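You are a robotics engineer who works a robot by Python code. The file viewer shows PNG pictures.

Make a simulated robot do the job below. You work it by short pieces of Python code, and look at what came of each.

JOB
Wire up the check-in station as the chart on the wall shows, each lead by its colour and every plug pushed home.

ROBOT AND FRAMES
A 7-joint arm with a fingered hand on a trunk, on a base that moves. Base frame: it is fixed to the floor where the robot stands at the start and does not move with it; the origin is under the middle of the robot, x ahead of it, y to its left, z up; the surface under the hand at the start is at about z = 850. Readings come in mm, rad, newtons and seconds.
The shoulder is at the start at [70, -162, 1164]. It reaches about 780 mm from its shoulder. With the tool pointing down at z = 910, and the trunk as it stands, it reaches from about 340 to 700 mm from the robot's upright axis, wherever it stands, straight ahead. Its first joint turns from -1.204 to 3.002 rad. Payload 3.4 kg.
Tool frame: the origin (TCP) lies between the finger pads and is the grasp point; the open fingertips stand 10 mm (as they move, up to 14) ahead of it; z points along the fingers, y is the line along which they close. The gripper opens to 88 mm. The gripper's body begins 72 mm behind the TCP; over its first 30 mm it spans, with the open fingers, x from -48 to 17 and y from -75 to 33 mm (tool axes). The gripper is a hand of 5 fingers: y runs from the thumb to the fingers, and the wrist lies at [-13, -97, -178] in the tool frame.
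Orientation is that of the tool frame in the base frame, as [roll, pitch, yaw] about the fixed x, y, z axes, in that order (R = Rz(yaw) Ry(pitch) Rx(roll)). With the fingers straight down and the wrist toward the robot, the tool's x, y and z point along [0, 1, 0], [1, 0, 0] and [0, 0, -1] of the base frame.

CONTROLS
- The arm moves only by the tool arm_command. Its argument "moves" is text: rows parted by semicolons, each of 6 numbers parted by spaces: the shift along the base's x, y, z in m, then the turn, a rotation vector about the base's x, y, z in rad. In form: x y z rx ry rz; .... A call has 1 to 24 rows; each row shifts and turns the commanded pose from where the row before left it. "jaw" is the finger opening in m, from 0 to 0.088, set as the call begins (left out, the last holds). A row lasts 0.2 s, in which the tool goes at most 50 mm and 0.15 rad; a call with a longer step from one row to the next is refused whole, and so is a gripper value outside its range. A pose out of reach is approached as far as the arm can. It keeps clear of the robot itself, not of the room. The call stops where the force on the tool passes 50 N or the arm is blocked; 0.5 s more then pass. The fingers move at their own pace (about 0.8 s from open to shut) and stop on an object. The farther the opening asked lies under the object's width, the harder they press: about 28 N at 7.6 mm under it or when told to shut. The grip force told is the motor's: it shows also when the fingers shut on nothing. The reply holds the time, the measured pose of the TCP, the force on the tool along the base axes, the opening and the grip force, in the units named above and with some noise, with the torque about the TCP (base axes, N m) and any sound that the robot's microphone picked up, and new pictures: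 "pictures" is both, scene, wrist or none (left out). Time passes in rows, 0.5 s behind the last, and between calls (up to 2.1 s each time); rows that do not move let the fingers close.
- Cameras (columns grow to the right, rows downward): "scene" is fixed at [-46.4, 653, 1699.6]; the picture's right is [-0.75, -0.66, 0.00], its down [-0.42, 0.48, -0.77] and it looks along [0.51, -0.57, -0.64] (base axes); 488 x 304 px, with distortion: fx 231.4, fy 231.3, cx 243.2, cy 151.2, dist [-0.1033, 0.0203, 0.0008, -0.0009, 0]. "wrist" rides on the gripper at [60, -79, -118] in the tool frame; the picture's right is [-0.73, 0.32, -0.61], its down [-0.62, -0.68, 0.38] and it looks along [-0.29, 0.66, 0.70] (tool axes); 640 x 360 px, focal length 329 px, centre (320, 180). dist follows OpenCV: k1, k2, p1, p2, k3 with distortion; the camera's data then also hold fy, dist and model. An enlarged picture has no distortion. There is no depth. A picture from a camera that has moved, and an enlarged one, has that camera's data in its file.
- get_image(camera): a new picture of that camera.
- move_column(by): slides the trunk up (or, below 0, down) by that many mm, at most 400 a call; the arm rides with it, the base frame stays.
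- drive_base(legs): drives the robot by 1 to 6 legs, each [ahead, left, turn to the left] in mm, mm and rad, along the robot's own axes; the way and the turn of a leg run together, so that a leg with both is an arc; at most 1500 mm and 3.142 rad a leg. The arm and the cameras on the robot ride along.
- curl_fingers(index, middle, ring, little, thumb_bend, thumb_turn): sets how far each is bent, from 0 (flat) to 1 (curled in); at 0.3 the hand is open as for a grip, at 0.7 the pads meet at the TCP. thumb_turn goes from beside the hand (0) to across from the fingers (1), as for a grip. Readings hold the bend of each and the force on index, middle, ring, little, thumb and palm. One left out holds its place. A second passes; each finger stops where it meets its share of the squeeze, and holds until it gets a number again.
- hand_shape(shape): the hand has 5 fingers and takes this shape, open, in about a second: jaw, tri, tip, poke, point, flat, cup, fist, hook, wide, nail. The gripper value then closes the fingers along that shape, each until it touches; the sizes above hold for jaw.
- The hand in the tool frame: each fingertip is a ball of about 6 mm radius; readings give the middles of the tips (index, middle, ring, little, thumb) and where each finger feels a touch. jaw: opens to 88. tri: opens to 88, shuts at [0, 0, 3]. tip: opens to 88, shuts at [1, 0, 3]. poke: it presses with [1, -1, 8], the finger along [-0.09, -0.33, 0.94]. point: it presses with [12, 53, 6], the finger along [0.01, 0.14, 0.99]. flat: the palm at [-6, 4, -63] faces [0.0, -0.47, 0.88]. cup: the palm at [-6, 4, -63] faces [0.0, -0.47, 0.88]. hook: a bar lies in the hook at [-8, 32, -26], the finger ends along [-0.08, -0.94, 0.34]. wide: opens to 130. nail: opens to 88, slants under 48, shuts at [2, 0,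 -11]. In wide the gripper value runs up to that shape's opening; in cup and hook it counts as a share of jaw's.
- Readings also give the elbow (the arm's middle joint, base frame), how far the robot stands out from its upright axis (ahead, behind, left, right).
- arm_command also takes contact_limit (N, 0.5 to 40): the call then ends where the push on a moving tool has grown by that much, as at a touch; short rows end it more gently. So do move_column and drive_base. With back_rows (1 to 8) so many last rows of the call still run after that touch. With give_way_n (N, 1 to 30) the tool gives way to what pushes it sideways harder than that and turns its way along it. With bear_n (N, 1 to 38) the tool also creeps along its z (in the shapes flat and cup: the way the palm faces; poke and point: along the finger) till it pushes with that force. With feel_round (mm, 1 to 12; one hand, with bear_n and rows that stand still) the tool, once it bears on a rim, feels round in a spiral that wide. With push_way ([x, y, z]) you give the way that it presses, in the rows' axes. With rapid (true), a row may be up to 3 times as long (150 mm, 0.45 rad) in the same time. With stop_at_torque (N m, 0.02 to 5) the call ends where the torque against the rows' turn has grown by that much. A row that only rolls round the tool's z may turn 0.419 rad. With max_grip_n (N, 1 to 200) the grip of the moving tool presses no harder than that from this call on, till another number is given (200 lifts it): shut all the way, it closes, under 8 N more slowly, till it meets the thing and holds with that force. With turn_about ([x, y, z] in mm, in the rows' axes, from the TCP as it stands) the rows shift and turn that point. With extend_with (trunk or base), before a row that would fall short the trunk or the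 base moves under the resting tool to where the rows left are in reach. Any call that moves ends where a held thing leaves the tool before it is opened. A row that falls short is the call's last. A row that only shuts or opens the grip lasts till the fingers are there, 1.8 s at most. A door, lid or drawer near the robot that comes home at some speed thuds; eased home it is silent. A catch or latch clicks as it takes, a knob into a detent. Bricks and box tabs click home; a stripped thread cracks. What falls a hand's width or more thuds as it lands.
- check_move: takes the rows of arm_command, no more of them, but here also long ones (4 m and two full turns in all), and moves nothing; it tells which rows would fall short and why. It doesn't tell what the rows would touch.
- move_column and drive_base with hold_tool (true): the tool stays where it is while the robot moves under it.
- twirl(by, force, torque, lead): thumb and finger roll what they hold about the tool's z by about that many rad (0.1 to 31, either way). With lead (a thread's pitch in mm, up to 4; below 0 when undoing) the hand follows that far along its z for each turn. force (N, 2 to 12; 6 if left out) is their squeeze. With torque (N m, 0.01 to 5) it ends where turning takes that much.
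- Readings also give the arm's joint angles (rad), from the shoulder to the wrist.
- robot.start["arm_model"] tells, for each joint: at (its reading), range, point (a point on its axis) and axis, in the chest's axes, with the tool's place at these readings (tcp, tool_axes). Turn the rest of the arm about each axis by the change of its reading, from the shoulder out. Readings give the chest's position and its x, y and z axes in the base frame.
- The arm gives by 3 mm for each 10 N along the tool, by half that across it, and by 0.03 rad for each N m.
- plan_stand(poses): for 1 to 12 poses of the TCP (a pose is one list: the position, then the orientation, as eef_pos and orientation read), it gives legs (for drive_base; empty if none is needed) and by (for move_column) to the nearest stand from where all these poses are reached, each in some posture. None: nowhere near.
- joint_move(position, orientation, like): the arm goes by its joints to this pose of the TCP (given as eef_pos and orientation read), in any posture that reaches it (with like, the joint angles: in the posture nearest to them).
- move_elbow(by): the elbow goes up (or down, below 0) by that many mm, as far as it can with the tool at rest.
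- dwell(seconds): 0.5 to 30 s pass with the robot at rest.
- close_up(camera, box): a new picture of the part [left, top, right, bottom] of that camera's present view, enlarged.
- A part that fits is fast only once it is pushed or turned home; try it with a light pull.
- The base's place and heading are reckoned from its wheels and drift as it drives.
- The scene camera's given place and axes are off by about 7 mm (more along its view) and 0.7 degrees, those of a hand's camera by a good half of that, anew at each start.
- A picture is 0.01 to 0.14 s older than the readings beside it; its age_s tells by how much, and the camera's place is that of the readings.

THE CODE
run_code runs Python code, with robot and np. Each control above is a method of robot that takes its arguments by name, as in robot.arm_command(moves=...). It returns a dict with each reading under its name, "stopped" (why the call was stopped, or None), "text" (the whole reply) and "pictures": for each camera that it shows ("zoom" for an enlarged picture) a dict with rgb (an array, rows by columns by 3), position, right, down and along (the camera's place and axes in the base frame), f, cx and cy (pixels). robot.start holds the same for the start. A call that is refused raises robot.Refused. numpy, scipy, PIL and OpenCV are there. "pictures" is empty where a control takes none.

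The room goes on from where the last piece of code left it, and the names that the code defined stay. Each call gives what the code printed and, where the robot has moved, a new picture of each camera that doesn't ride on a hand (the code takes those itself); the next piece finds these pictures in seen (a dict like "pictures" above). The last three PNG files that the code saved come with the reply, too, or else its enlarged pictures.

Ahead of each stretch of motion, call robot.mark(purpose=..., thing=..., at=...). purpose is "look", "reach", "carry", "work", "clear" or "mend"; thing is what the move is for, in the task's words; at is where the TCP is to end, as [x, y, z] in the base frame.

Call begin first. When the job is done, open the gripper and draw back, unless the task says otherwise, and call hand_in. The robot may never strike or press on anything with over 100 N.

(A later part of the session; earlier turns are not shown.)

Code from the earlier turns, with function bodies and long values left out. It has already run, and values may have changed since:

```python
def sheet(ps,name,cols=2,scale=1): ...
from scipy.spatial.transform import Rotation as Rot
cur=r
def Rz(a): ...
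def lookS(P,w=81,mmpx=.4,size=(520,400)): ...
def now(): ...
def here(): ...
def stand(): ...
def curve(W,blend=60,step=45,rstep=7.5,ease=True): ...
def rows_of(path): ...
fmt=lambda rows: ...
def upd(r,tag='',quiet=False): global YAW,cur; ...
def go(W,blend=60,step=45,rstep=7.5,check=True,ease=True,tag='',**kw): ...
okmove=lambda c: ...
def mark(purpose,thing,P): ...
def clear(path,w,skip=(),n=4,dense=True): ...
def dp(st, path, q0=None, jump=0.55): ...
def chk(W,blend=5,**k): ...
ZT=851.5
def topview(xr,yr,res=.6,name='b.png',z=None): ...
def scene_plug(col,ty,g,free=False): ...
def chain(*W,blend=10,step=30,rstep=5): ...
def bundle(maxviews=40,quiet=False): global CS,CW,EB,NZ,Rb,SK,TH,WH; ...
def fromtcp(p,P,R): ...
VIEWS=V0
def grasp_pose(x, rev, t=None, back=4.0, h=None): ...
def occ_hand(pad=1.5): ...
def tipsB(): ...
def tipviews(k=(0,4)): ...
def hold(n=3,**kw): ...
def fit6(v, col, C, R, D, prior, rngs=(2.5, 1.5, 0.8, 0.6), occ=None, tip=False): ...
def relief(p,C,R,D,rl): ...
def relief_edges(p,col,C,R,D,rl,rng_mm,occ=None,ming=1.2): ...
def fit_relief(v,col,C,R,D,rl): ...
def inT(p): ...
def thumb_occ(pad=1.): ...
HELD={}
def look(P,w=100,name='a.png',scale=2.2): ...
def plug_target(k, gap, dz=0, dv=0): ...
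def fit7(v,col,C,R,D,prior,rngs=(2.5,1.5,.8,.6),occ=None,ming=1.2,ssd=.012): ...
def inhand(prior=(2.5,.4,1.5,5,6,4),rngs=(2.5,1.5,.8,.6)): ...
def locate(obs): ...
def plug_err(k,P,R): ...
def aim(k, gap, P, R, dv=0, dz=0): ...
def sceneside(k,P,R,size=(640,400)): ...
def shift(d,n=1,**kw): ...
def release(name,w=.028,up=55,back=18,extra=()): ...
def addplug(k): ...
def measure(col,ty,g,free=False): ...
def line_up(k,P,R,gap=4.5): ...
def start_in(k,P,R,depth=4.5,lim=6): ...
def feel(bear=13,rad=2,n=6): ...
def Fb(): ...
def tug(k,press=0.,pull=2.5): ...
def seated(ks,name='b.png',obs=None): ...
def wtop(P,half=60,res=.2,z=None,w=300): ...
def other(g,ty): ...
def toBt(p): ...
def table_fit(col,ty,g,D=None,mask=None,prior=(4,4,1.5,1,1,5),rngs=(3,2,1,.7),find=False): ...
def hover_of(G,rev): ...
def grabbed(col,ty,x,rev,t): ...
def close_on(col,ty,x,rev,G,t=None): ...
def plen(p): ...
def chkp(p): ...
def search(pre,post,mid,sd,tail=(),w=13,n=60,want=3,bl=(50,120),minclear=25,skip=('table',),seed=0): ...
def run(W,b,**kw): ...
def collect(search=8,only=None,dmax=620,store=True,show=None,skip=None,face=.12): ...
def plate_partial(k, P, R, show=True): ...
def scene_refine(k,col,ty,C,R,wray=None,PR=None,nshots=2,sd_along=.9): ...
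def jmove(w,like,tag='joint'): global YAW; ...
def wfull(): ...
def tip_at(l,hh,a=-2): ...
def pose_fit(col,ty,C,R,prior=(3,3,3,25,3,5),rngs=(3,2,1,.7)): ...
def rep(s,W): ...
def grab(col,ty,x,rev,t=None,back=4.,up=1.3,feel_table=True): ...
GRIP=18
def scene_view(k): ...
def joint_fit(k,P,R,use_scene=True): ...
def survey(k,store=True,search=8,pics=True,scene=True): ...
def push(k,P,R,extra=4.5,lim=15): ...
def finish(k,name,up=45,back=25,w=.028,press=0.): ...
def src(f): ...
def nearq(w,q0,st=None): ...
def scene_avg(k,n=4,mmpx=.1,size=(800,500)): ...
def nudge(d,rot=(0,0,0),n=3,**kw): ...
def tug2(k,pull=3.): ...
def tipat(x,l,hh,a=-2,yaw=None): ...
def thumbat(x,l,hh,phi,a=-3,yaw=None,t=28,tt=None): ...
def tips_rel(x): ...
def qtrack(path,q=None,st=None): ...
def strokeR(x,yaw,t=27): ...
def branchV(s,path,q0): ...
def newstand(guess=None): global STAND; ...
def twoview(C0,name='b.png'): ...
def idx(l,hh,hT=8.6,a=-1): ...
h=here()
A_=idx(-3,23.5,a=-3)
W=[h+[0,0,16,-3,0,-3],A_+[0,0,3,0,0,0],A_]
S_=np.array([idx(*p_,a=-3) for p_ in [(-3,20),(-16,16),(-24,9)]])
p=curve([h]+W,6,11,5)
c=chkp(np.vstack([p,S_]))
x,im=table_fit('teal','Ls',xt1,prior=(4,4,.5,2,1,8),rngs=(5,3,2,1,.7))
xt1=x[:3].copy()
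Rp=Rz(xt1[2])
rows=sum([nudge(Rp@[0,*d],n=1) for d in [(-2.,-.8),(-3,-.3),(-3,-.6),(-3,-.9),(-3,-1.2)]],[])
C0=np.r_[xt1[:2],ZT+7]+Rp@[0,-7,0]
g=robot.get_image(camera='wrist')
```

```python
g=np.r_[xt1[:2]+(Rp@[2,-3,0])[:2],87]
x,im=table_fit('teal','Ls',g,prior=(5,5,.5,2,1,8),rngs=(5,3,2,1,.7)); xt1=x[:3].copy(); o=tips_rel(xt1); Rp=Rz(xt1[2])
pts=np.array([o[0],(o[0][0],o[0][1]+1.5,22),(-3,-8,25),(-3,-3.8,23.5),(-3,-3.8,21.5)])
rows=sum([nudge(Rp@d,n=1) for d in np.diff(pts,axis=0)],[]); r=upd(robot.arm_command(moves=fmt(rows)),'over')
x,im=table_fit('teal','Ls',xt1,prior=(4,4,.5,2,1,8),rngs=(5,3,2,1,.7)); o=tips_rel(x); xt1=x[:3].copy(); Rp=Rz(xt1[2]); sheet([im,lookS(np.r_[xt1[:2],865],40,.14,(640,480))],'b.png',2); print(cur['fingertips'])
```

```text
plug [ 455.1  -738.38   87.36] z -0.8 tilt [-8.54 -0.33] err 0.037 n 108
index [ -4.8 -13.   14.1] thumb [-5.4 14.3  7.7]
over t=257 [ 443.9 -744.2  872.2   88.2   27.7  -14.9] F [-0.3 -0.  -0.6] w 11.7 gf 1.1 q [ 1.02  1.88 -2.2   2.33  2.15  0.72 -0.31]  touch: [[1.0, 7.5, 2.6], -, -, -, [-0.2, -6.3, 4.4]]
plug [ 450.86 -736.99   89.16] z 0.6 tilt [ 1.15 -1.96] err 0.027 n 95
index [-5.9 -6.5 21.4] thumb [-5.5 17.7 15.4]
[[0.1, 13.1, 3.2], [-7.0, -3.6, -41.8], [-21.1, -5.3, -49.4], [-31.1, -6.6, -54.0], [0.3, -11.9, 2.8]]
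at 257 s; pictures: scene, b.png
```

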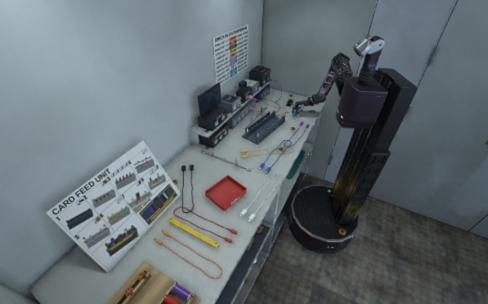

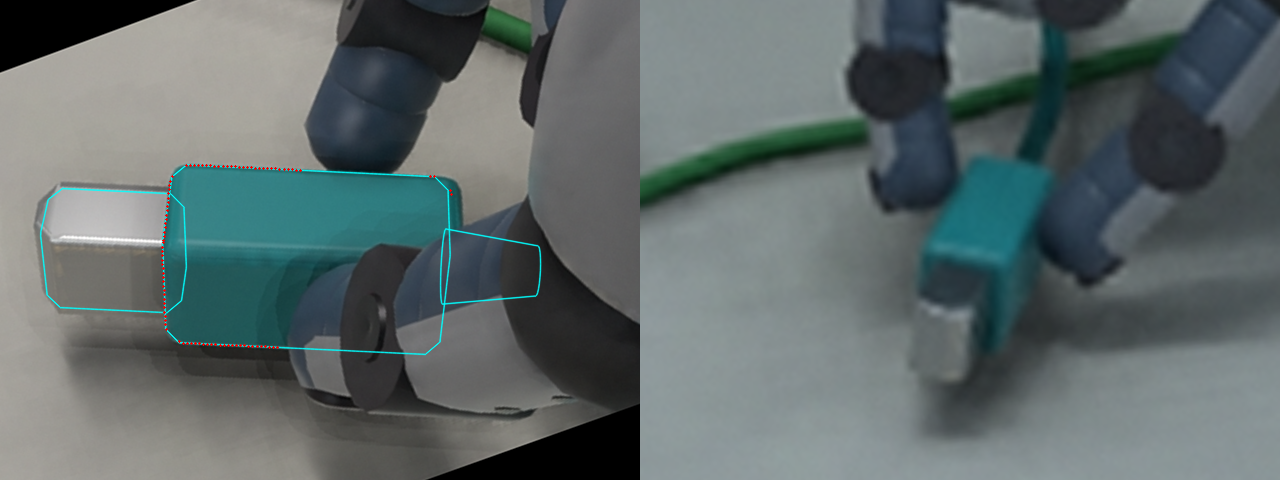

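```python
upd(robot.arm_command(moves=fmt(nudge([0,0,-6.8],n=2))),'down')
upd(robot.arm_command(moves=fmt([np.zeros(6)]*3),jaw=.018),'open')
x,im=table_fit('teal','Ls',(447,-741,89),prior=(5,5,.5,2,1,8),rngs=(5,3,2,1,.7)); xt1=x[:3].copy(); o=tips_rel(xt1); Rp=Rz(xt1[2]); print(cur['fingertips'])
sheet([im,lookS(np.r_[xt1[:2],865],40,.14,(640,480))],'b.png',2)
```

```text
down t=258 [ 443.  -743.1  866.4   88.2   27.7  -14.9] F [ 0.4  0.1 -0.1] w 11.7 gf 0.7 q [ 1.03  1.85 -2.22  2.31  2.13  0.74 -0.29]  touch: [[0.6, 7.8, 2.9], -, -, -, [0.1, -4.4, 3.1]]
open t=259 [ 443.5 -742.9  866.1   88.2   27.7  -14.9] F [ 0.2  0.3 -0.3] w 18.2 gf 0.1 q [ 1.03  1.85 -2.22  2.31  2.13  0.74 -0.29]  mean force: [0.02, -0.18, 0.17]
plug [ 445.8  -736.83   90.44] z -0.7 tilt [-6.32  0.06] err 0.031 n 104
index [ -4.3 -12.   16.7] thumb [-4.8 16.4  8.9]
[[1.3, 14.4, 2.6], [-6.5, -3.0, -39.4], [-21.3, -4.8, -47.0], [-31.0, -6.7, -52.0], [-0.2, -15.0, 2.0]]
at 259 s; pictures: scene, b.png
```

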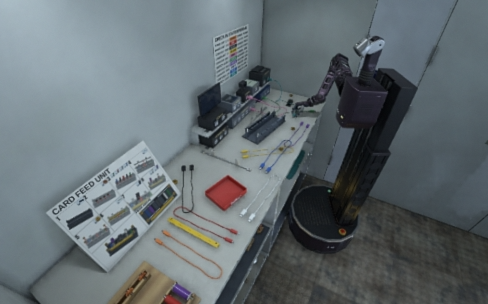

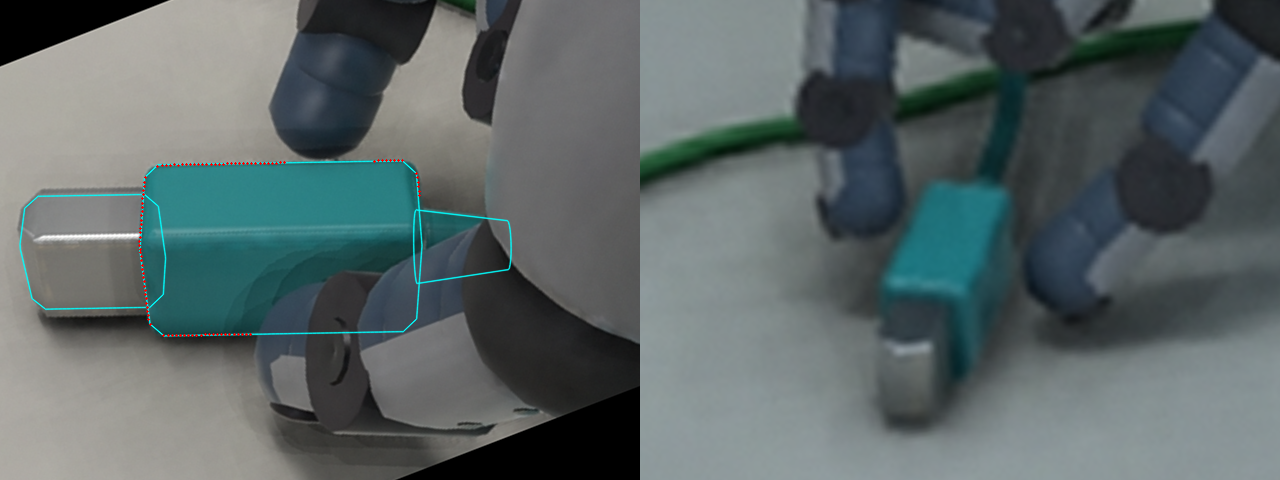

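```python
pts=np.array([o[0],(-4,-12,22.5),(-3.5,-7,25),(-3,-3.8,23.5),(-3,-3.8,21),(-3,-3.8,19.2)])
rows=sum([nudge(Rp@d,n=1) for d in np.diff(pts,axis=0)],[]); r=upd(robot.arm_command(moves=fmt(rows)),'over')
x,im=table_fit('teal','Ls',xt1,prior=(4,4,.5,2,1,8),rngs=(5,3,2,1,.7)); o=tips_rel(x); sheet([im,lookS(np.r_[xt1[:2],865],40,.14,(640,480))],'b.png',2); print(cur['fingertips'])
```

```text
over t=260 [ 435.7 -741.8  870.3   88.2   27.7  -15. ] F [-0.2  0.6  2.9] w 18.5 gf 0.1 q [ 1.01  1.87 -2.22  2.34  2.12  0.76 -0.3 ]  touch: [[-1.8, 12.4, 7.0], -, -, -, -]
plug [ 446.56 -736.69   90.42] z -0.3 tilt [-6.17  0.23] err 0.033 n 97
index [-3.2 -3.5 20.9] thumb [-3.7 24.8 13.1]
[[1.3, 14.4, 2.6], [-6.5, -3.0, -39.4], [-21.3, -4.8, -47.0], [-31.0, -6.7, -52.0], [-0.2, -15.0, 2.0]]
at 261 s; pictures: scene, b.png
```

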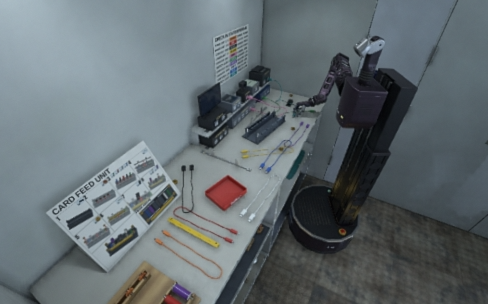

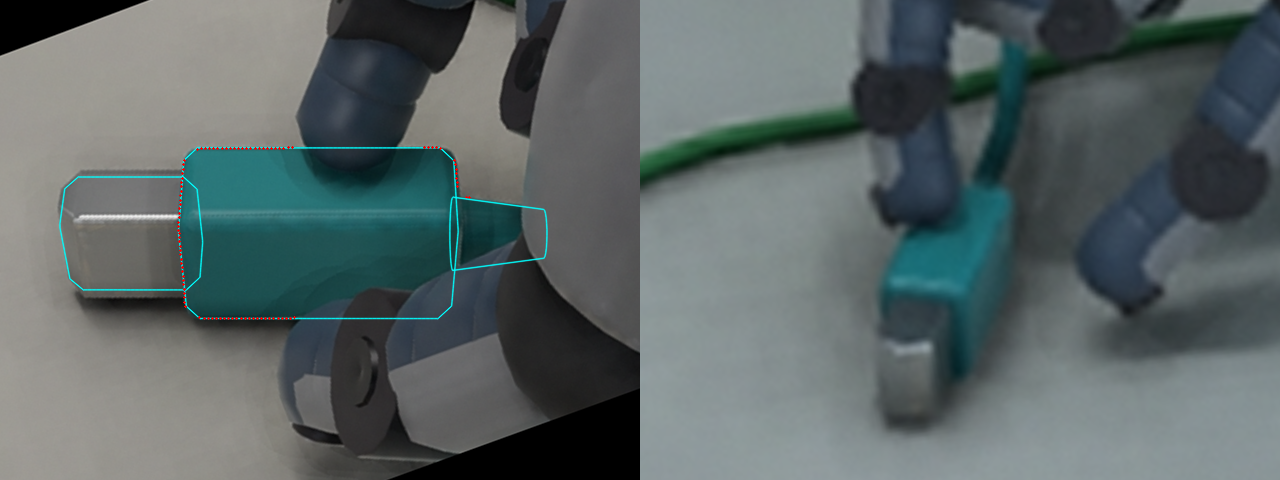

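```python
xt1=x[:3].copy(); Rp=Rz(xt1[2])
rows=sum([nudge(Rp@[0,*d],n=1) for d in [(-2.,-.3),(-2.5,-.3),(-2.5,-.5),(-2.5,-.8),(-2.5,-1.1)]],[])
r=upd(robot.arm_command(moves=fmt(rows)),'draw'); tips_rel(xt1); C0=np.r_[xt1[:2],ZT+7]+Rp@[0,-7,0]; v=twoview(C0)
```

```text
draw t=262 [ 447.8 -741.7  864.6   88.2   27.7  -14.9] F [-0.5  0.  -0.2] w 19.2 gf 0.0 q [ 1.02  1.84 -2.2   2.31  2.14  0.75 -0.29]  
index [ -4.4 -16.8  14.5] thumb [-4.1 13.5  6.7]
at 262 s; pictures: scene, b.png
```

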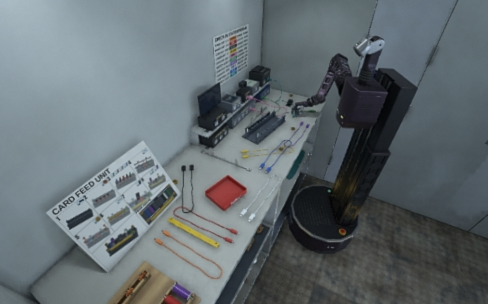

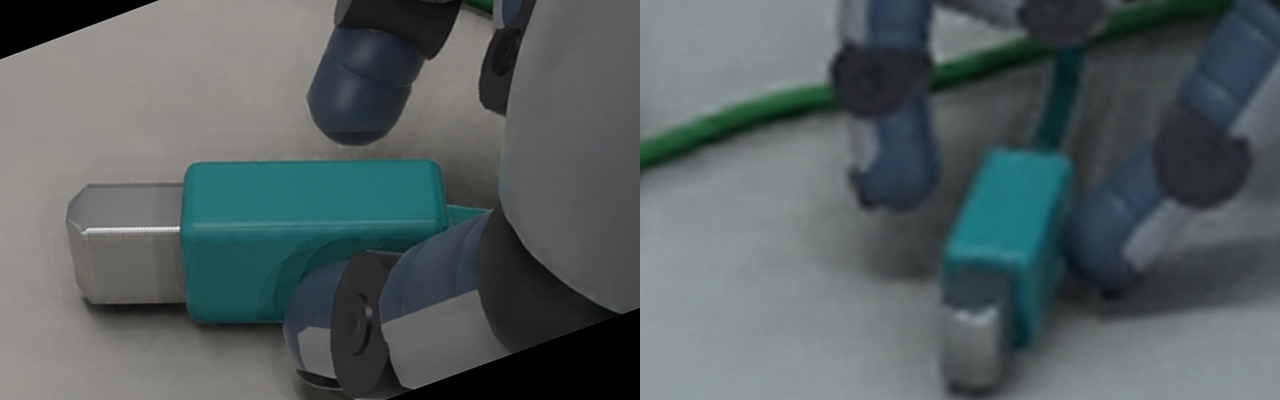

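```python
x,im=table_fit('teal','Ls',xt1,prior=(5,5,.5,2,1,8),rngs=(5,3,2,1,.7)); xt1=x[:3].copy(); o=tips_rel(xt1); Rp=Rz(xt1[2]); h=here()
TI=np.array([.3,13.1,3.]); Y=88.2; T_=27.7
A_=thumbat(xt1,-4.2,22.3,-25,-3,Y,T_,TI); W=[h+[0,0,9,0,0,0],A_+[0,0,3.5,0,0,0],A_]
S_=np.array([thumbat(xt1,-14,18,-25,-3,Y,T_,TI),thumbat(xt1,-26,7.5,0,-3,Y-4,T_,TI)])
p=curve([h]+W,4,9,4); c=chkp(np.vstack([p,S_])); print(c,qtrack(np.vstack([p,S_]))[-3:].round(2),clear(np.vstack([p,S_]),14,n=2),A_)
```

```text
plug [ 446.51 -735.92   91.38] z -0.9 tilt [-5.96  0.2 ] err 0.025 n 119
index [ -5.4 -16.8  14.5] thumb [-4.6 13.5  6.7]
every row is in reach [[ 1.04  1.78 -2.39  2.29  1.91  1.03 -0.23]
 [ 1.05  1.76 -2.37  2.26  1.93  1.02 -0.22]
 [ 0.92  1.86 -1.93  2.29  2.69  0.49 -0.52]] [(17.7, 'curl', 'table'), (46.7, 'palm', 'table')] [ 437.8  -740.07  870.24   88.2    27.7   -25.  ]
at 262 s; pictures: scene, 1205_zoom.png
```

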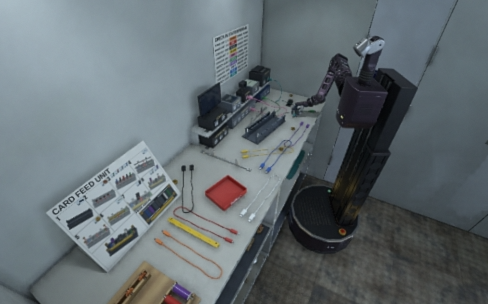

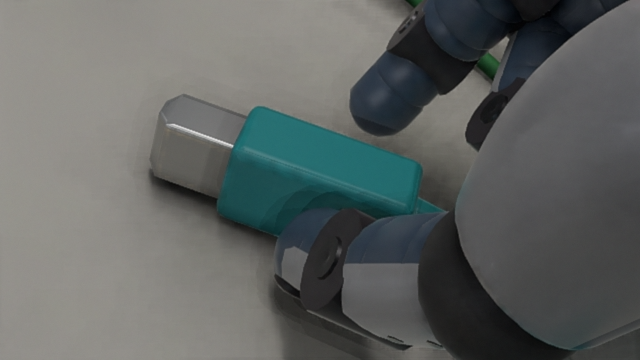

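```python
go(W[:2],blend=4,step=9,rstep=4,ease=False,tag='over')
upd(robot.arm_command(moves=fmt(rows_of(np.linspace(here(),A_,3))+[np.zeros(6)]),jaw=.0138,max_grip_n=3.),'set')
x,im=table_fit('teal','Ls',xt1,prior=(4,4,.5,2,1,8),rngs=(5,3,2,1,.7)); o=tips_rel(x); sheet([im,lookS(np.r_[xt1[:2],865],40,.14,(640,480))],'b.png',2); print(cur['fingertips'])
```

```text
over t=263 [ 438.2 -739.5  876.2   88.2   28.   -25. ] F [-0.5 -0.2  0.3] w 20.4 gf 0.1 q [ 0.98  1.78 -2.31  2.32  1.94  1.03 -0.25]  
set t=264 [ 438.9 -740.4  870.    88.    28.   -24.9] F [-0.3  0.2 -0.1] w 13.8 gf 0.2 q [ 0.94  1.74 -2.3   2.29  1.93  1.07 -0.23]  
plug [ 448.06 -735.71   91.24] z -0.6 tilt [0.42 0.36] err 0.018 n 87
index [-3.9 -2.4 21.7] thumb [-2.2 18.7 11.8]
[[0.2, 11.9, 2.3], [-7.2, -2.9, -41.3], [-21.4, -6.0, -49.6], [-30.5, -6.5, -54.0], [0.6, -11.5, 2.6]]
at 265 s; pictures: scene, b.png
```

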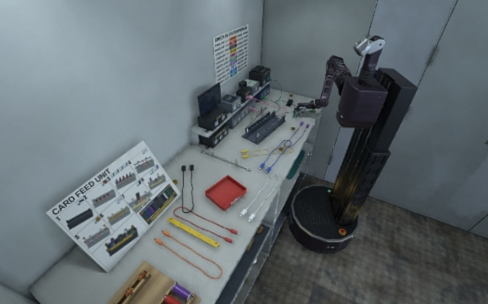

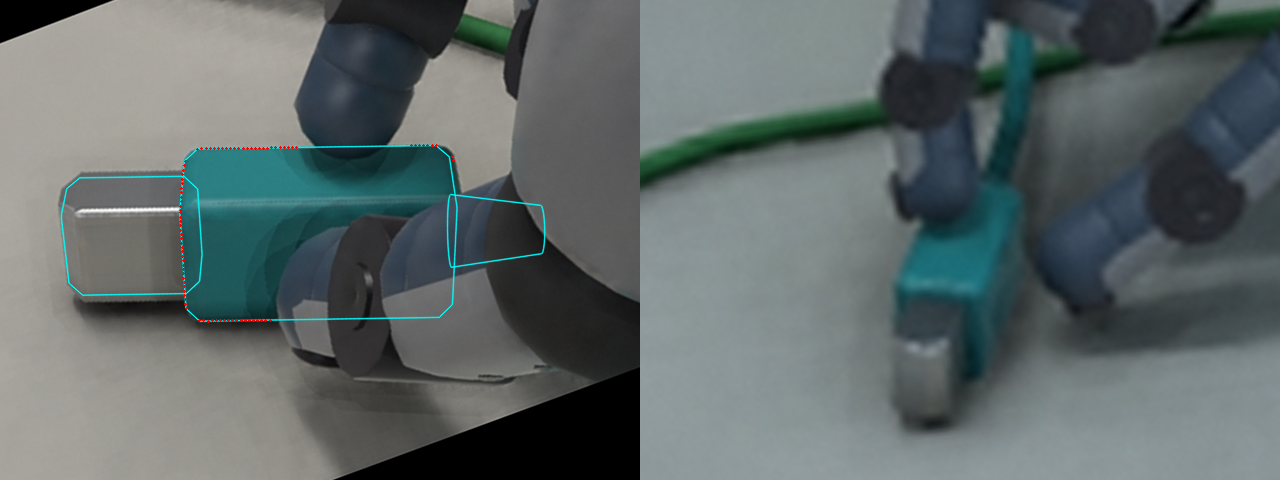

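```python
xt1=x[:3].copy(); Rp=Rz(xt1[2])
rows=sum([nudge(Rp@[0,*d],n=1) for d in [(-1.,-1.3),(-.3,-1.2),(-2,-.1),(-2,-.1),(-1.5,-.2)]],[])
r=upd(robot.arm_command(moves=fmt(rows)),'draw'); tips_rel(xt1); C0=np.r_[xt1[:2],ZT+7]+Rp@[0,-5,0]; v=twoview(C0)
```

```text
draw t=266 [ 443.1 -739.4  867.4   88.    28.1  -25.1] F [ 0.4 -0.9  1.6] w 13.7 gf 0.1 q [ 0.94  1.73 -2.3   2.28  1.94  1.07 -0.23]  touch: [[-1.0, 10.5, 5.7], -, -, -, -]
index [-2.9 -9.2 18.6] thumb [-1.1 16.6  7.7]
at 266 s; pictures: scene, b.png
```

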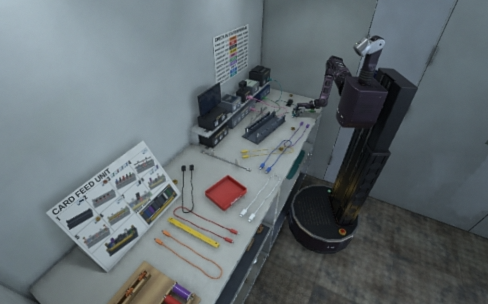

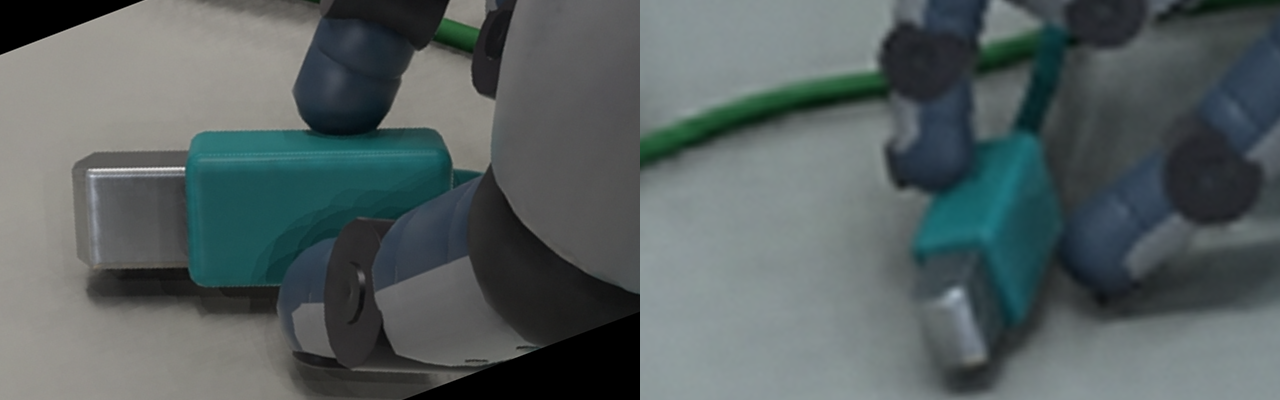

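```python
ax=Rz(here()[3])[:,0]
rows=sum([nudge(Rp@[0,l,z],ax*r_,n=1) for l,z,r_ in [(-2,-.1,.8),(-2,-.2,1.2),(-1.5,-.3,1.5)]],[])
r=upd(robot.arm_command(moves=fmt(rows)),'draw'); tips_rel(xt1); C0=np.r_[xt1[:2],ZT+7]+Rp@[0,-7,0]; v=twoview(C0); print(cur['finger forces'])
```

```text
draw t=267 [ 449.1 -739.2  865.5   88.1   27.9  -21.5] F [ 1.  -0.6  4.2] w 15.5 gf 0.0 q [ 0.93  1.75 -2.23  2.27  2.01  0.96 -0.23]  touch: [[-1.1, 9.2, 5.4], -, -, -, [-1.2, -8.7, 4.8]]
index [ -2.9 -14.6  14.7] thumb [-2.8 11.2  6.5]
[2.5, 0.0, 0.1, 0.0, 1.1, 0.0]
at 267 s; pictures: scene, b.png
```

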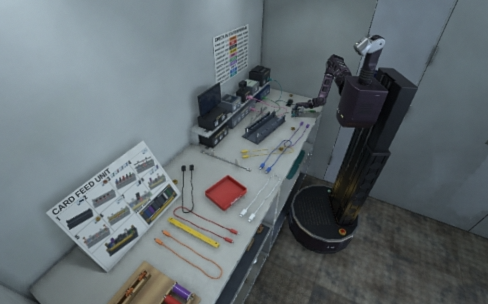

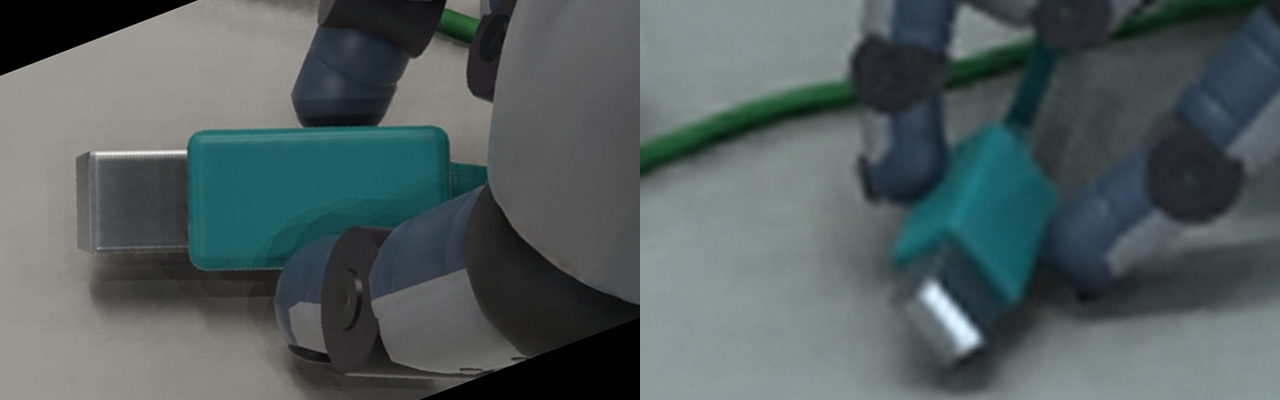

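```python
rows=sum([nudge(Rp@[0,l,z],ax*r_,n=1) for l,z,r_ in [(-2,-.2,4),(-2,-.7,4.5),(-1.8,-.9,4.5),(-1.6,-.9,4.5),(-1.3,-.8,4)]],[])
r=upd(robot.arm_command(moves=fmt(rows)),'level'); tips_rel(xt1); C0=np.r_[xt1[:2],ZT+6]+Rp@[0,-11,0]; v=twoview(C0); print(cur['finger forces'])
```

```text
level t=269 [ 458.4 -738.6  862.    88.1   27.7    0.3] F [-0.3 -0.2  0.5] w 15.1 gf 2.3 q [ 0.82  1.84 -1.84  2.26  2.63  0.44 -0.49]  touch: [[0.1, 8.0, 3.2], -, -, -, [1.0, -8.3, 0.3]]
index [ -3.5 -23.2   7.6] thumb [-2.3  3.8  8. ]
[2.3, 0.0, 0.1, 0.0, 2.1, 0.1]
at 269 s; pictures: scene, b.png
```

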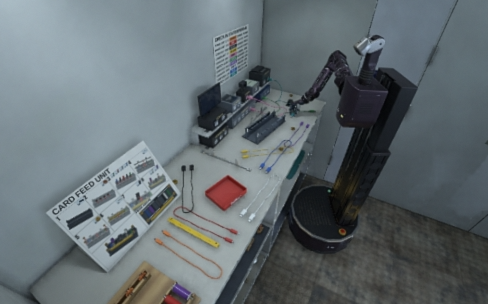

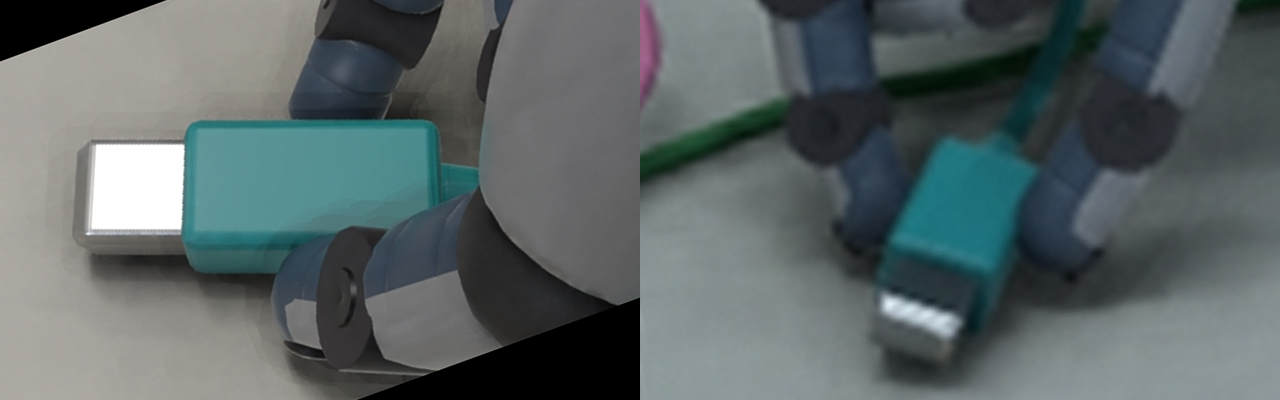

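```python
ims=[]
for ro in (-20,-8):
    Cc,Rc,im=pose_fit('teal','L',C0+[0,0,1],Rz(90)@Rot.from_euler('x',ro,degrees=True).as_matrix(),prior=(3,1,1.5,10,4,6),rngs=(4,2,1,.7)); ims.append(im)
    P,R=now(); ft=np.array(cur['fingertips']); print('  index',Rc.T@(P+R@ft[0]-Cc),'thumb',Rc.T@(P+R@ft[4]-Cc))
sheet(ims,'b.png',2)
```

```text
plug [ 458.43 -734.58  859.03] rpy [-13.3    0.3   90.33] err 0.021 n 84
  index [ -4.19 -12.57  -2.94] thumb [-3.42 13.69  3.73]
plug [ 458.44 -734.58  859.01] rpy [-13.33   0.38  90.27] err 0.020 n 84
  index [ -4.18 -12.56  -2.93] thumb [-3.43 13.69  3.75]
at 269 s; pictures: b.png
```

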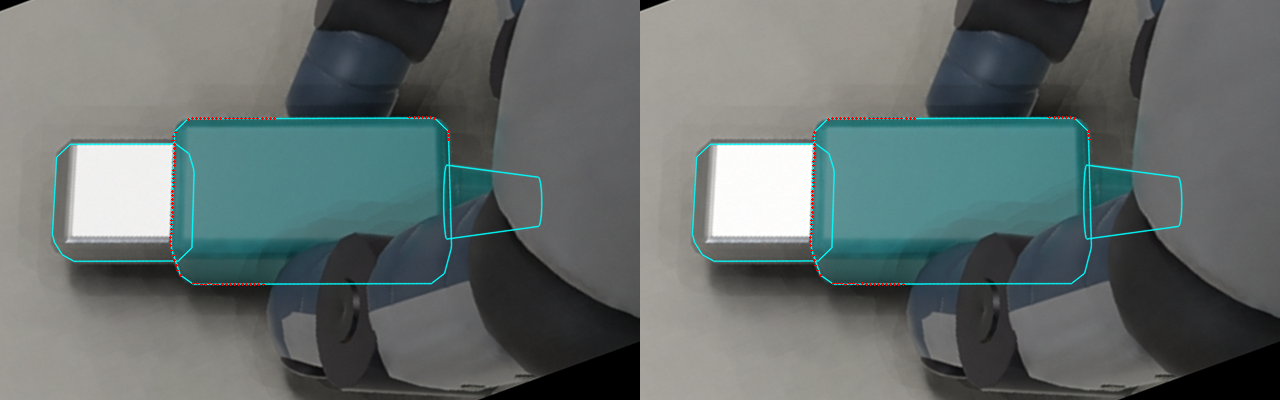

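```python
upd(robot.arm_command(moves=fmt(nudge(Rp@[0,-1,-1.8],[0,0,1],n=2))),'press')
upd(robot.arm_command(moves=fmt(nudge([0,0,3.5],n=2))),'ease')
upd(robot.arm_command(moves=fmt([np.zeros(6)]*3),jaw=0.0,max_grip_n=GRIP),'grip')
P,R=now(); Cc,Rc,im=pose_fit('teal','L',P+R@np.array([3.5,0,4.5]),Rz(90)@Rot.from_euler('x',-10,degrees=True).as_matrix(),prior=(3,1,1.5,10,4,6),rngs=(4,2,1,.7))
HELD.update(col='teal',ty='L',rev=False,t=28,C=R.T@(Cc-P),R=R.T@Rc); inhand(); im2=inhand(); sheet([im2,lookS(Cc,40,.14,(640,400))],'b.png',2); print(cur['fingertips'])
```

```text
press t=269 [ 460.  -739.8  860.3   89.2   27.8    0.2] F [0.3 0.3 3.1] w 15.0 gf 3.3 q [ 0.83  1.84 -1.85  2.25  2.6   0.41 -0.47]  touch: [[-1.9, 10.5, 6.1], -, -, -, [1.1, -8.3, 3.0]]
ease t=270 [ 461.2 -741.3  863.9   89.2   27.8    0.2] F [-0.3 -0.7  0.7] w 14.8 gf 3.4 q [ 0.82  1.85 -1.82  2.26  2.62  0.4  -0.49]  touch: [[0.0, 8.1, 4.4], -, -, -, [1.0, -9.7, -0.1]]
grip t=271 [ 461.1 -741.1  864.1   89.2   27.8    0.2] F [-0.8 -0.2 -0.7] w 14.6 gf 8.5 q [ 0.82  1.85 -1.82  2.26  2.62  0.4  -0.49]  mean force: [-0.27, 0.18, 0.28] | touch: [[0.9, 7.1, 3.5], -, -, -, [0.5, -9.2, 1.4]]
plug [ 460.72 -736.3   862.27] rpy [-8.55  0.73 89.87] err 0.016 n 88
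in hand: ball [-2.95 -0.01 -0.95] rpy [-9.13  1.08  0.52] scale 0.0 sd [0.06 0.31 0.74 0.71 0.75 0.34] err 0.017 n 135
in hand: ball [-2.96 -0.01 -0.94] rpy [-8.91  1.2   0.45] scale -0.1 sd [0.06 0.3  0.75 0.72 0.77 0.34] err 0.017 n 135
[[0.4, 11.4, 3.6], [-6.5, -3.2, -48.1], [-21.1, -4.4, -53.8], [-31.0, -4.5, -58.3], [0.6, -13.2, 2.0]]
at 271 s; pictures: scene, b.png
```

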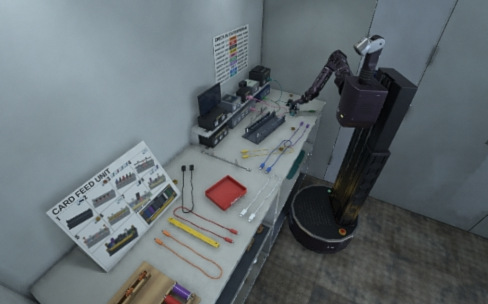

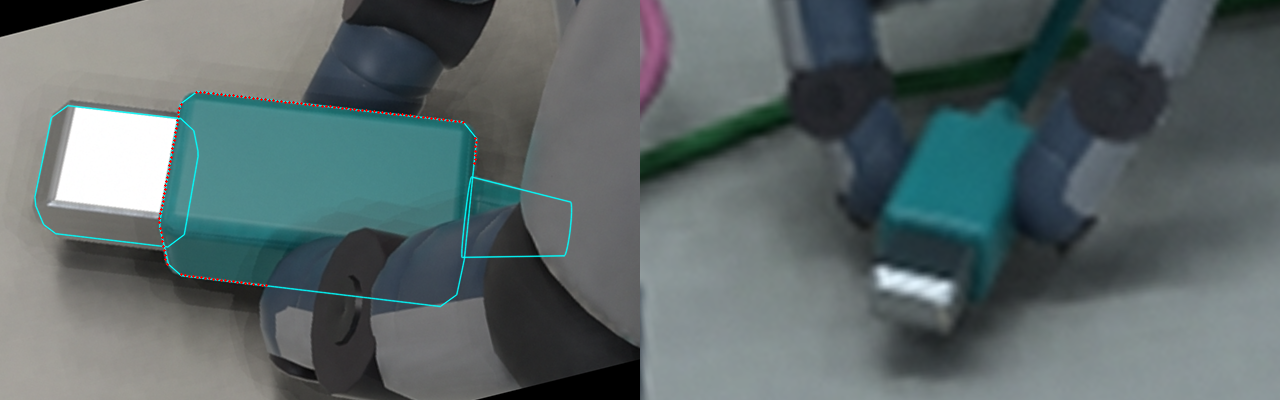

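```python
HELD['t']=30; A=plug_target('L3',26,30); B=plug_target('L3',4); Cc_=plug_target('L3',-15); print(A); print(clear([A,B,Cc_],13,n=4))
a=dp(stand(),chain(A,B,Cc_)); q,V=a
for i in range(0,len(V),2):
    if V[i]>.1: print(q[i],'%.2f'%V[i])
h=here(); PL=A+[-8,65,25,8,0,0]
res=search([h+[0,0,50,0,0,0]],[PL,A],[[570,-810,1000,55,20,3]],[40,40,30,25,14,14],tail=[B,Cc_],w=13,n=40,minclear=22)
look([560,-870,900],85,'a.png',2.2)
```

```text
[ 680.31 -953.38  907.43   -0.36   29.17    8.92]
[(9.9, 'ttip', 'switch'), (10.0, 'itip', 'switch'), (11.3, 'index', 'switch'), (11.9, 'thumb', 'switch')]
[ 0.52  1.54 -0.92  1.4   0.87 -1.04  2.45] 0.37
[-0.12  1.46 -0.17  1.4   0.8  -1.12  2.38] 0.30
[-0.17  1.38 -0.01  1.4   0.73 -1.18  2.3 ] 0.23
[-0.15  1.3   0.09  1.4   0.66 -1.24  2.22] 0.17
[-0.12  1.22  0.17  1.4   0.58 -1.3   2.14] 0.11
[ 0.95  0.3   1.37  1.4  -0.78 -1.14  0.7 ] 0.28
[ 1.03  0.28  1.46  1.4  -0.85 -1.07  0.63] 0.35
[ 1.12  0.28  1.55  1.4  -0.91 -0.99  0.56] 0.42
[ 1.21  0.28  1.64  1.4  -0.97 -0.91  0.49] 0.50
[ 1.29  0.29  1.72  1.4  -1.03 -0.83  0.42] 0.58
[ 1.38  0.3   1.81  1.4  -1.09 -0.75  0.35] 0.67
[ 1.46  0.33  1.9   1.4  -1.14 -0.66  0.29] 0.67
[ 1.54  0.36  1.98  1.4  -1.18 -0.57  0.22] 0.58
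[ 1.62  0.39  2.07  1.4  -1.23 -0.48  0.15] 0.50
[ 1.7   0.44  2.15  1.4  -1.26 -0.39  0.08] 0.42
[ 1.77  0.48  2.23  1.4  -1.28 -0.3  -0.01] 0.34
[ 1.85  0.54  2.3   1.4  -1.28 -0.21 -0.12] 0.26
[ 1.92  0.59  2.38  1.4  -1.18 -0.12 -0.32] 0.19
[ 0.52  1.54 -0.92  1.4  -2.27  1.04 -0.69] 0.37
[-0.12  1.46 -0.17  1.4  -2.34  1.12 -0.76] 0.30
[-0.17  1.38 -0.01  1.4  -2.41  1.18 -0.84] 0.23
[-0.15  1.3   0.09  1.4  -2.48  1.24 -0.92] 0.17
[-0.12  1.22  0.17  1.4  -2.56  1.3  -1.  ] 0.11
[ 0.95  0.3   1.37  1.4   2.36  1.14 -2.44] 0.28
[ 1.03  0.28  1.46  1.4   2.29  1.07 -2.51] 0.35
[ 1.12  0.28  1.55  1.4   2.23  0.99 -2.59] 0.42
[ 1.21  0.28  1.64  1.4   2.17  0.91 -2.65] 0.35
[ 1.29  0.29  1.72  1.4   2.11  0.83 -2.72] 0.28
[ 1.38  0.3   1.81  1.4   2.06  0.75 -2.79] 0.21
[ 1.46  0.33  1.9   1.4   2.    0.66 -2.85] 0.15
ok 672 [[584.0, -757.0, 1000.0, 81.0, 40.0, 19.0]]
ok 1055 [[570.0, -832.0, 974.0, 132.0, 19.0, -25.0]]
tried 39 16s
at 271 s; pictures: scene, a.png
```

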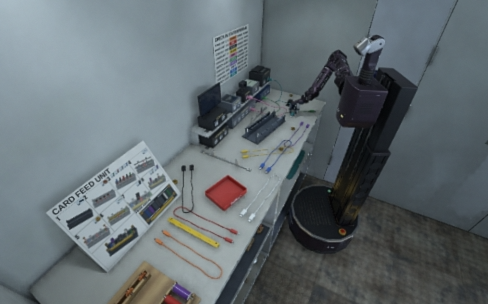

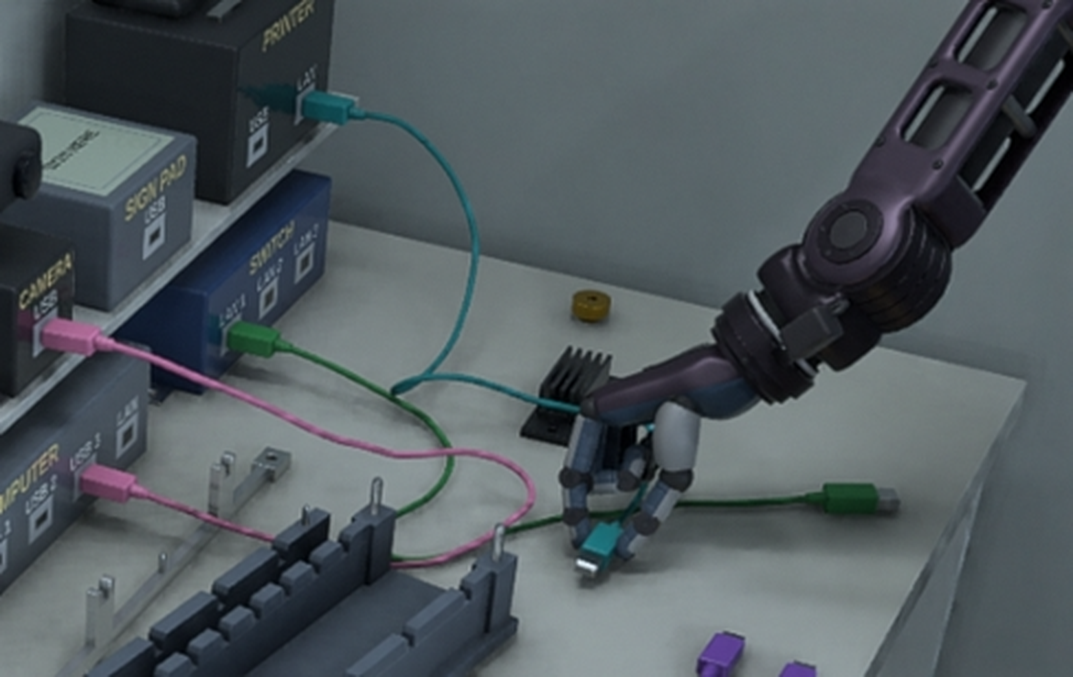

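```python
W,b=res[0]; p=curve([here()]+W,b,45,7.8); print(len(p)); print(qtrack(p)[::3].round(2)); print(clear(p[2:],13,n=3))
mark('carry','teal plug to LAN 3 of the switch',plug_target('L3',4))
run(W,b,tag='carry'); inhand(); P,R=survey('L3',search=14); look([600,-900,900],80,'a.png',2.2)
```

```text
18
[[ 0.85  1.86 -1.86  2.23  2.57  0.38 -0.44]
 [ 0.36  2.04 -1.17  2.17  2.86  0.06 -0.3 ]
 [ 0.04  2.08 -0.82  1.87  2.86 -0.14  0.22]
 [-0.29  2.2  -0.72  1.87  2.86  0.16  0.62]
 [-0.76  2.46 -0.67  1.8   2.86  0.31  1.26]
 [-1.1   2.56 -0.71  1.52  2.86  0.11  1.8 ]]
[(46.2, 'index', 'plugpL'), (50.9, 'ttip', 'switch'), (51.0, 'itip', 'switch')]
carry t=277 [ 680.8 -952.4  908.7   -0.4   29.2    9. ] F [-0.4  1.6 -0.7] w 12.0 gf 8.6 q [ 0.38  1.54 -0.76  1.43  0.86 -1.08  2.46]  touch: [[0.8, 8.6, 3.3], -, -, -, [1.7, -7.7, 1.8]]
in hand: ball [-3.04  0.09 -1.39] rpy [-8.73  1.42  2.81] scale -0.5 sd [0.07 0.3  0.74 0.74 0.79 0.36] err 0.016 n 134
in hand: ball [-3.03  0.06 -1.49] rpy [-8.68  1.45  2.81] scale -0.5 sd [0.07 0.31 0.74 0.74 0.77 0.36] err 0.015 n 133
plates ['L2', 'L3']
hand by picture - by reading [ 0.11  1.79 -1.68] [-0.04  0.04  0.22] rms 0.5
nose - socket [-25.5    4.51  28.76] plug rpy [0.3  2.04 2.89]
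tips [0.4, 11.4, 3.6] [-0.1, -13.7, 2.4]
at 277 s; pictures: scene, b.png, a.png
```

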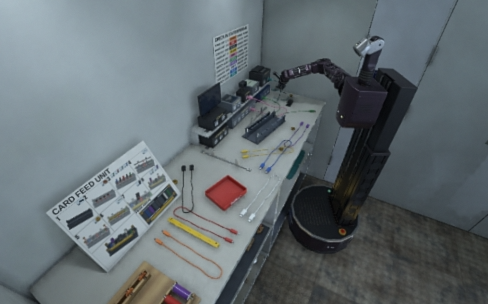

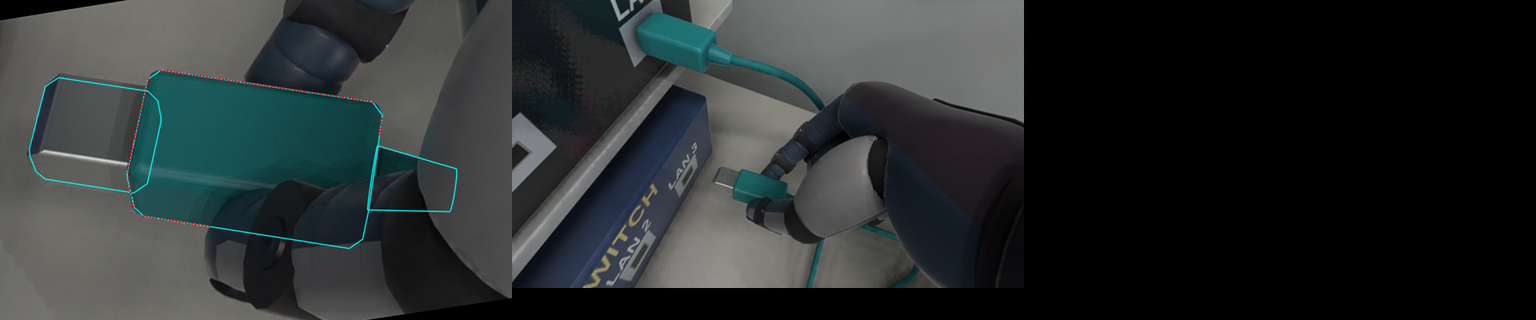

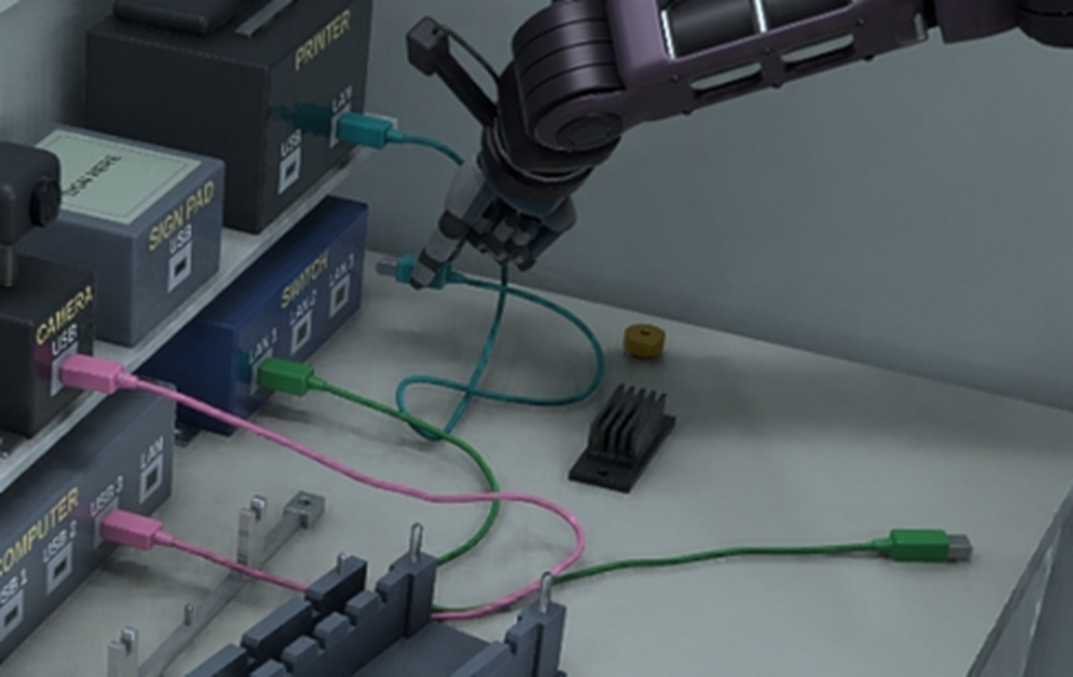

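```python
bundle(quiet=True); P,R=locate(VIEWS[-1]['obs']); plug_err('L3',P,R)
A=aim('L3',4.5,P,R); go([A+[-5,0,6,0,0,0],A],blend=8,step=14,tag='line up',jaw=0.0,max_grip_n=GRIP); P,R=survey('L3',search=5)
```

```text
CW [-1.96  1.44 -2.18  0.36 -2.57  6.18] sd [0.44 0.24 0.49 0.72 0.42 0.5 ] WH [27.12 19.15] EB [-0.02 -0.14] stand [-4.27  4.15 -0.88] rms [0.5, 0.3, 0.4, 0.2, 0.3, 0.3, 0.5, 0.4, 0.3, 0.3, 0.4, 0.4, 0.5, 0.3, 0.4, 0.3, 0.7, 0.3]
hand by picture - by reading [-0.77  1.01 -1.77] [-0.03  0.06  0.09] rms 0.2
nose - socket [-25.57   4.53  28.74] plug rpy [0.31 2.06 2.89]
line up t=278 [ 702.7 -954.8  877.    -3.    31.3    8.5] F [-0.2 -0.4  0.3] w 12.0 gf 8.0 q [ 0.43  1.39 -0.74  1.27  0.74 -1.09  2.46]  touch: [[1.1, 8.8, 3.3], -, -, -, [1.7, -8.1, 1.7]]
in hand: ball [-2.96  0.07 -1.53] rpy [-8.69  3.05  3.41] scale -0.4 sd [0.08 0.31 0.73 0.76 0.87 0.39] err 0.016 n 132
plates ['L3']
hand by picture - by reading [-1.01  1.73 -0.72] [-0.02  0.01  0.19] rms 0.4
nose - socket [-4.77  0.9  -1.55] plug rpy [-0.18  1.56  0.66]
joint: change [ 0.09 -0.28 -0.72  0.56 -0.22  0.17] scale -0.1 grow -0.17 dP [ 0.06  0.05 -0.05] n 132 49
nose - socket [-4.64  0.74 -2.22] plug rpy [0.38 1.34 0.82]
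tips [0.4, 11.4, 3.6] [-0.1, -13.7, 2.4]
at 280 s; pictures: scene, b.png
```

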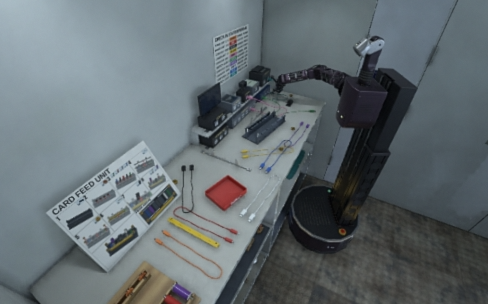

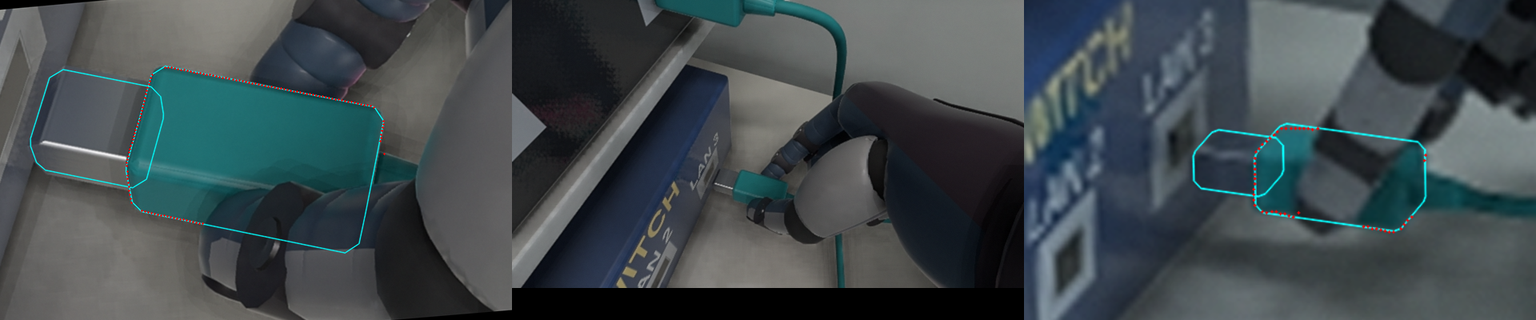

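```python
print(cur['finger forces'])
A=aim('L3',2.2,P,R,dz=.1); print(A-here()); mark('work','teal plug into LAN 3',plug_target('L3',-13))
go([A],step=3,ease=False,tag='align'); P,R=survey('L3',store=False,search=5)
e,_=plug_err('L3',P,R)
if np.abs(e[1:]).max()<1.2: P,R=start_in('L3',P,R,depth=6,lim=6)
```

```text
[7.1, 0.0, 0.0, 0.0, 7.1, 0.1]
[ 2.38 -0.27  1.56 -0.62  1.38 -0.31]
align t=280 [ 703.8 -954.2  878.3   -3.3   32.6    8.3] F [ 0.2 -0.8 -0.1] w 11.9 gf 8.2 q [ 0.42  1.39 -0.74  1.28  0.72 -1.09  2.49]  touch: [[0.4, 8.7, 3.9], -, -, -, [0.9, -8.2, 1.4]]
in hand: ball [-2.93  0.06 -1.52] rpy [-8.46  3.72  3.39] scale -0.5 sd [0.07 0.31 0.72 0.76 0.72 0.33] err 0.014 n 133
plates []
hand by picture - by reading [-0.88 -0.77 -0.62] [-0.02 -0.02  0.16] rms 0.0
partial plate [24, 24, 9, 24] [ 0.81  1.24 -0.18 -0.15 -0.29 -0.57] sd [0.13 0.14 0.41]
nose - socket [-2.75 -0.09  0.05] plug rpy [-0.28  0.89  0.13]
joint: change [ 0.05 -0.2  -0.54  0.59 -0.01  0.15] scale -0.3 grow -0.21 dP [ 0.04  0.03 -0.03] n 133 46
nose - socket [-2.66 -0.19 -0.52] plug rpy [0.31 0.88 0.28]
tips [0.4, 11.4, 3.6] [-0.1, -13.7, 2.4]
nose - socket [-2.66 -0.19 -0.52] plug rpy [0.31 0.88 0.28]
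nose - socket [-2.66 -0.19 -0.52] plug rpy [0.31 0.88 0.28]
start t=283 [ 712.4 -955.   880.5   -3.7   33.1    8. ] F [-3.6 -0.3  0.5] w 11.5 gf 18.0 q [ 0.46  1.35 -0.73  1.24  0.69 -1.1   2.47]  touch: [[0.0, 7.7, 2.9], -, -, -, [-0.7, -8.1, 2.1]]
in hand: ball [-2.1   0.1  -0.26] rpy [-9.72  3.75  7.08] scale 0.1 sd [0.08 0.31 0.71 0.77 0.78 0.36] err 0.020 n 124
plates []
hand by picture - by reading [-1.06 -0.68 -0.77] [-0.09 -0.01 -0.09] rms 0.0
partial plate [7, 24, 8, 24] [ 0.77  1.49 -1.12  0.12 -0.17  0.27] sd [0.13 0.18 0.52]
nose - socket [3.65 0.29 0.05] plug rpy [-1.97  0.19  3.05]
joint: change [-0.01  0.16  0.39  0.36  0.22 -0.14] scale -0.2 grow -0.18 dP [0.03 0.   0.01] n 126 48
nose - socket [3.66 0.4  0.34] plug rpy [-1.63  0.41  2.91]
tips [0.4, 11.4, 3.6] [-2.1, -12.3, 1.4]
at 283 s; pictures: scene, b.png
```

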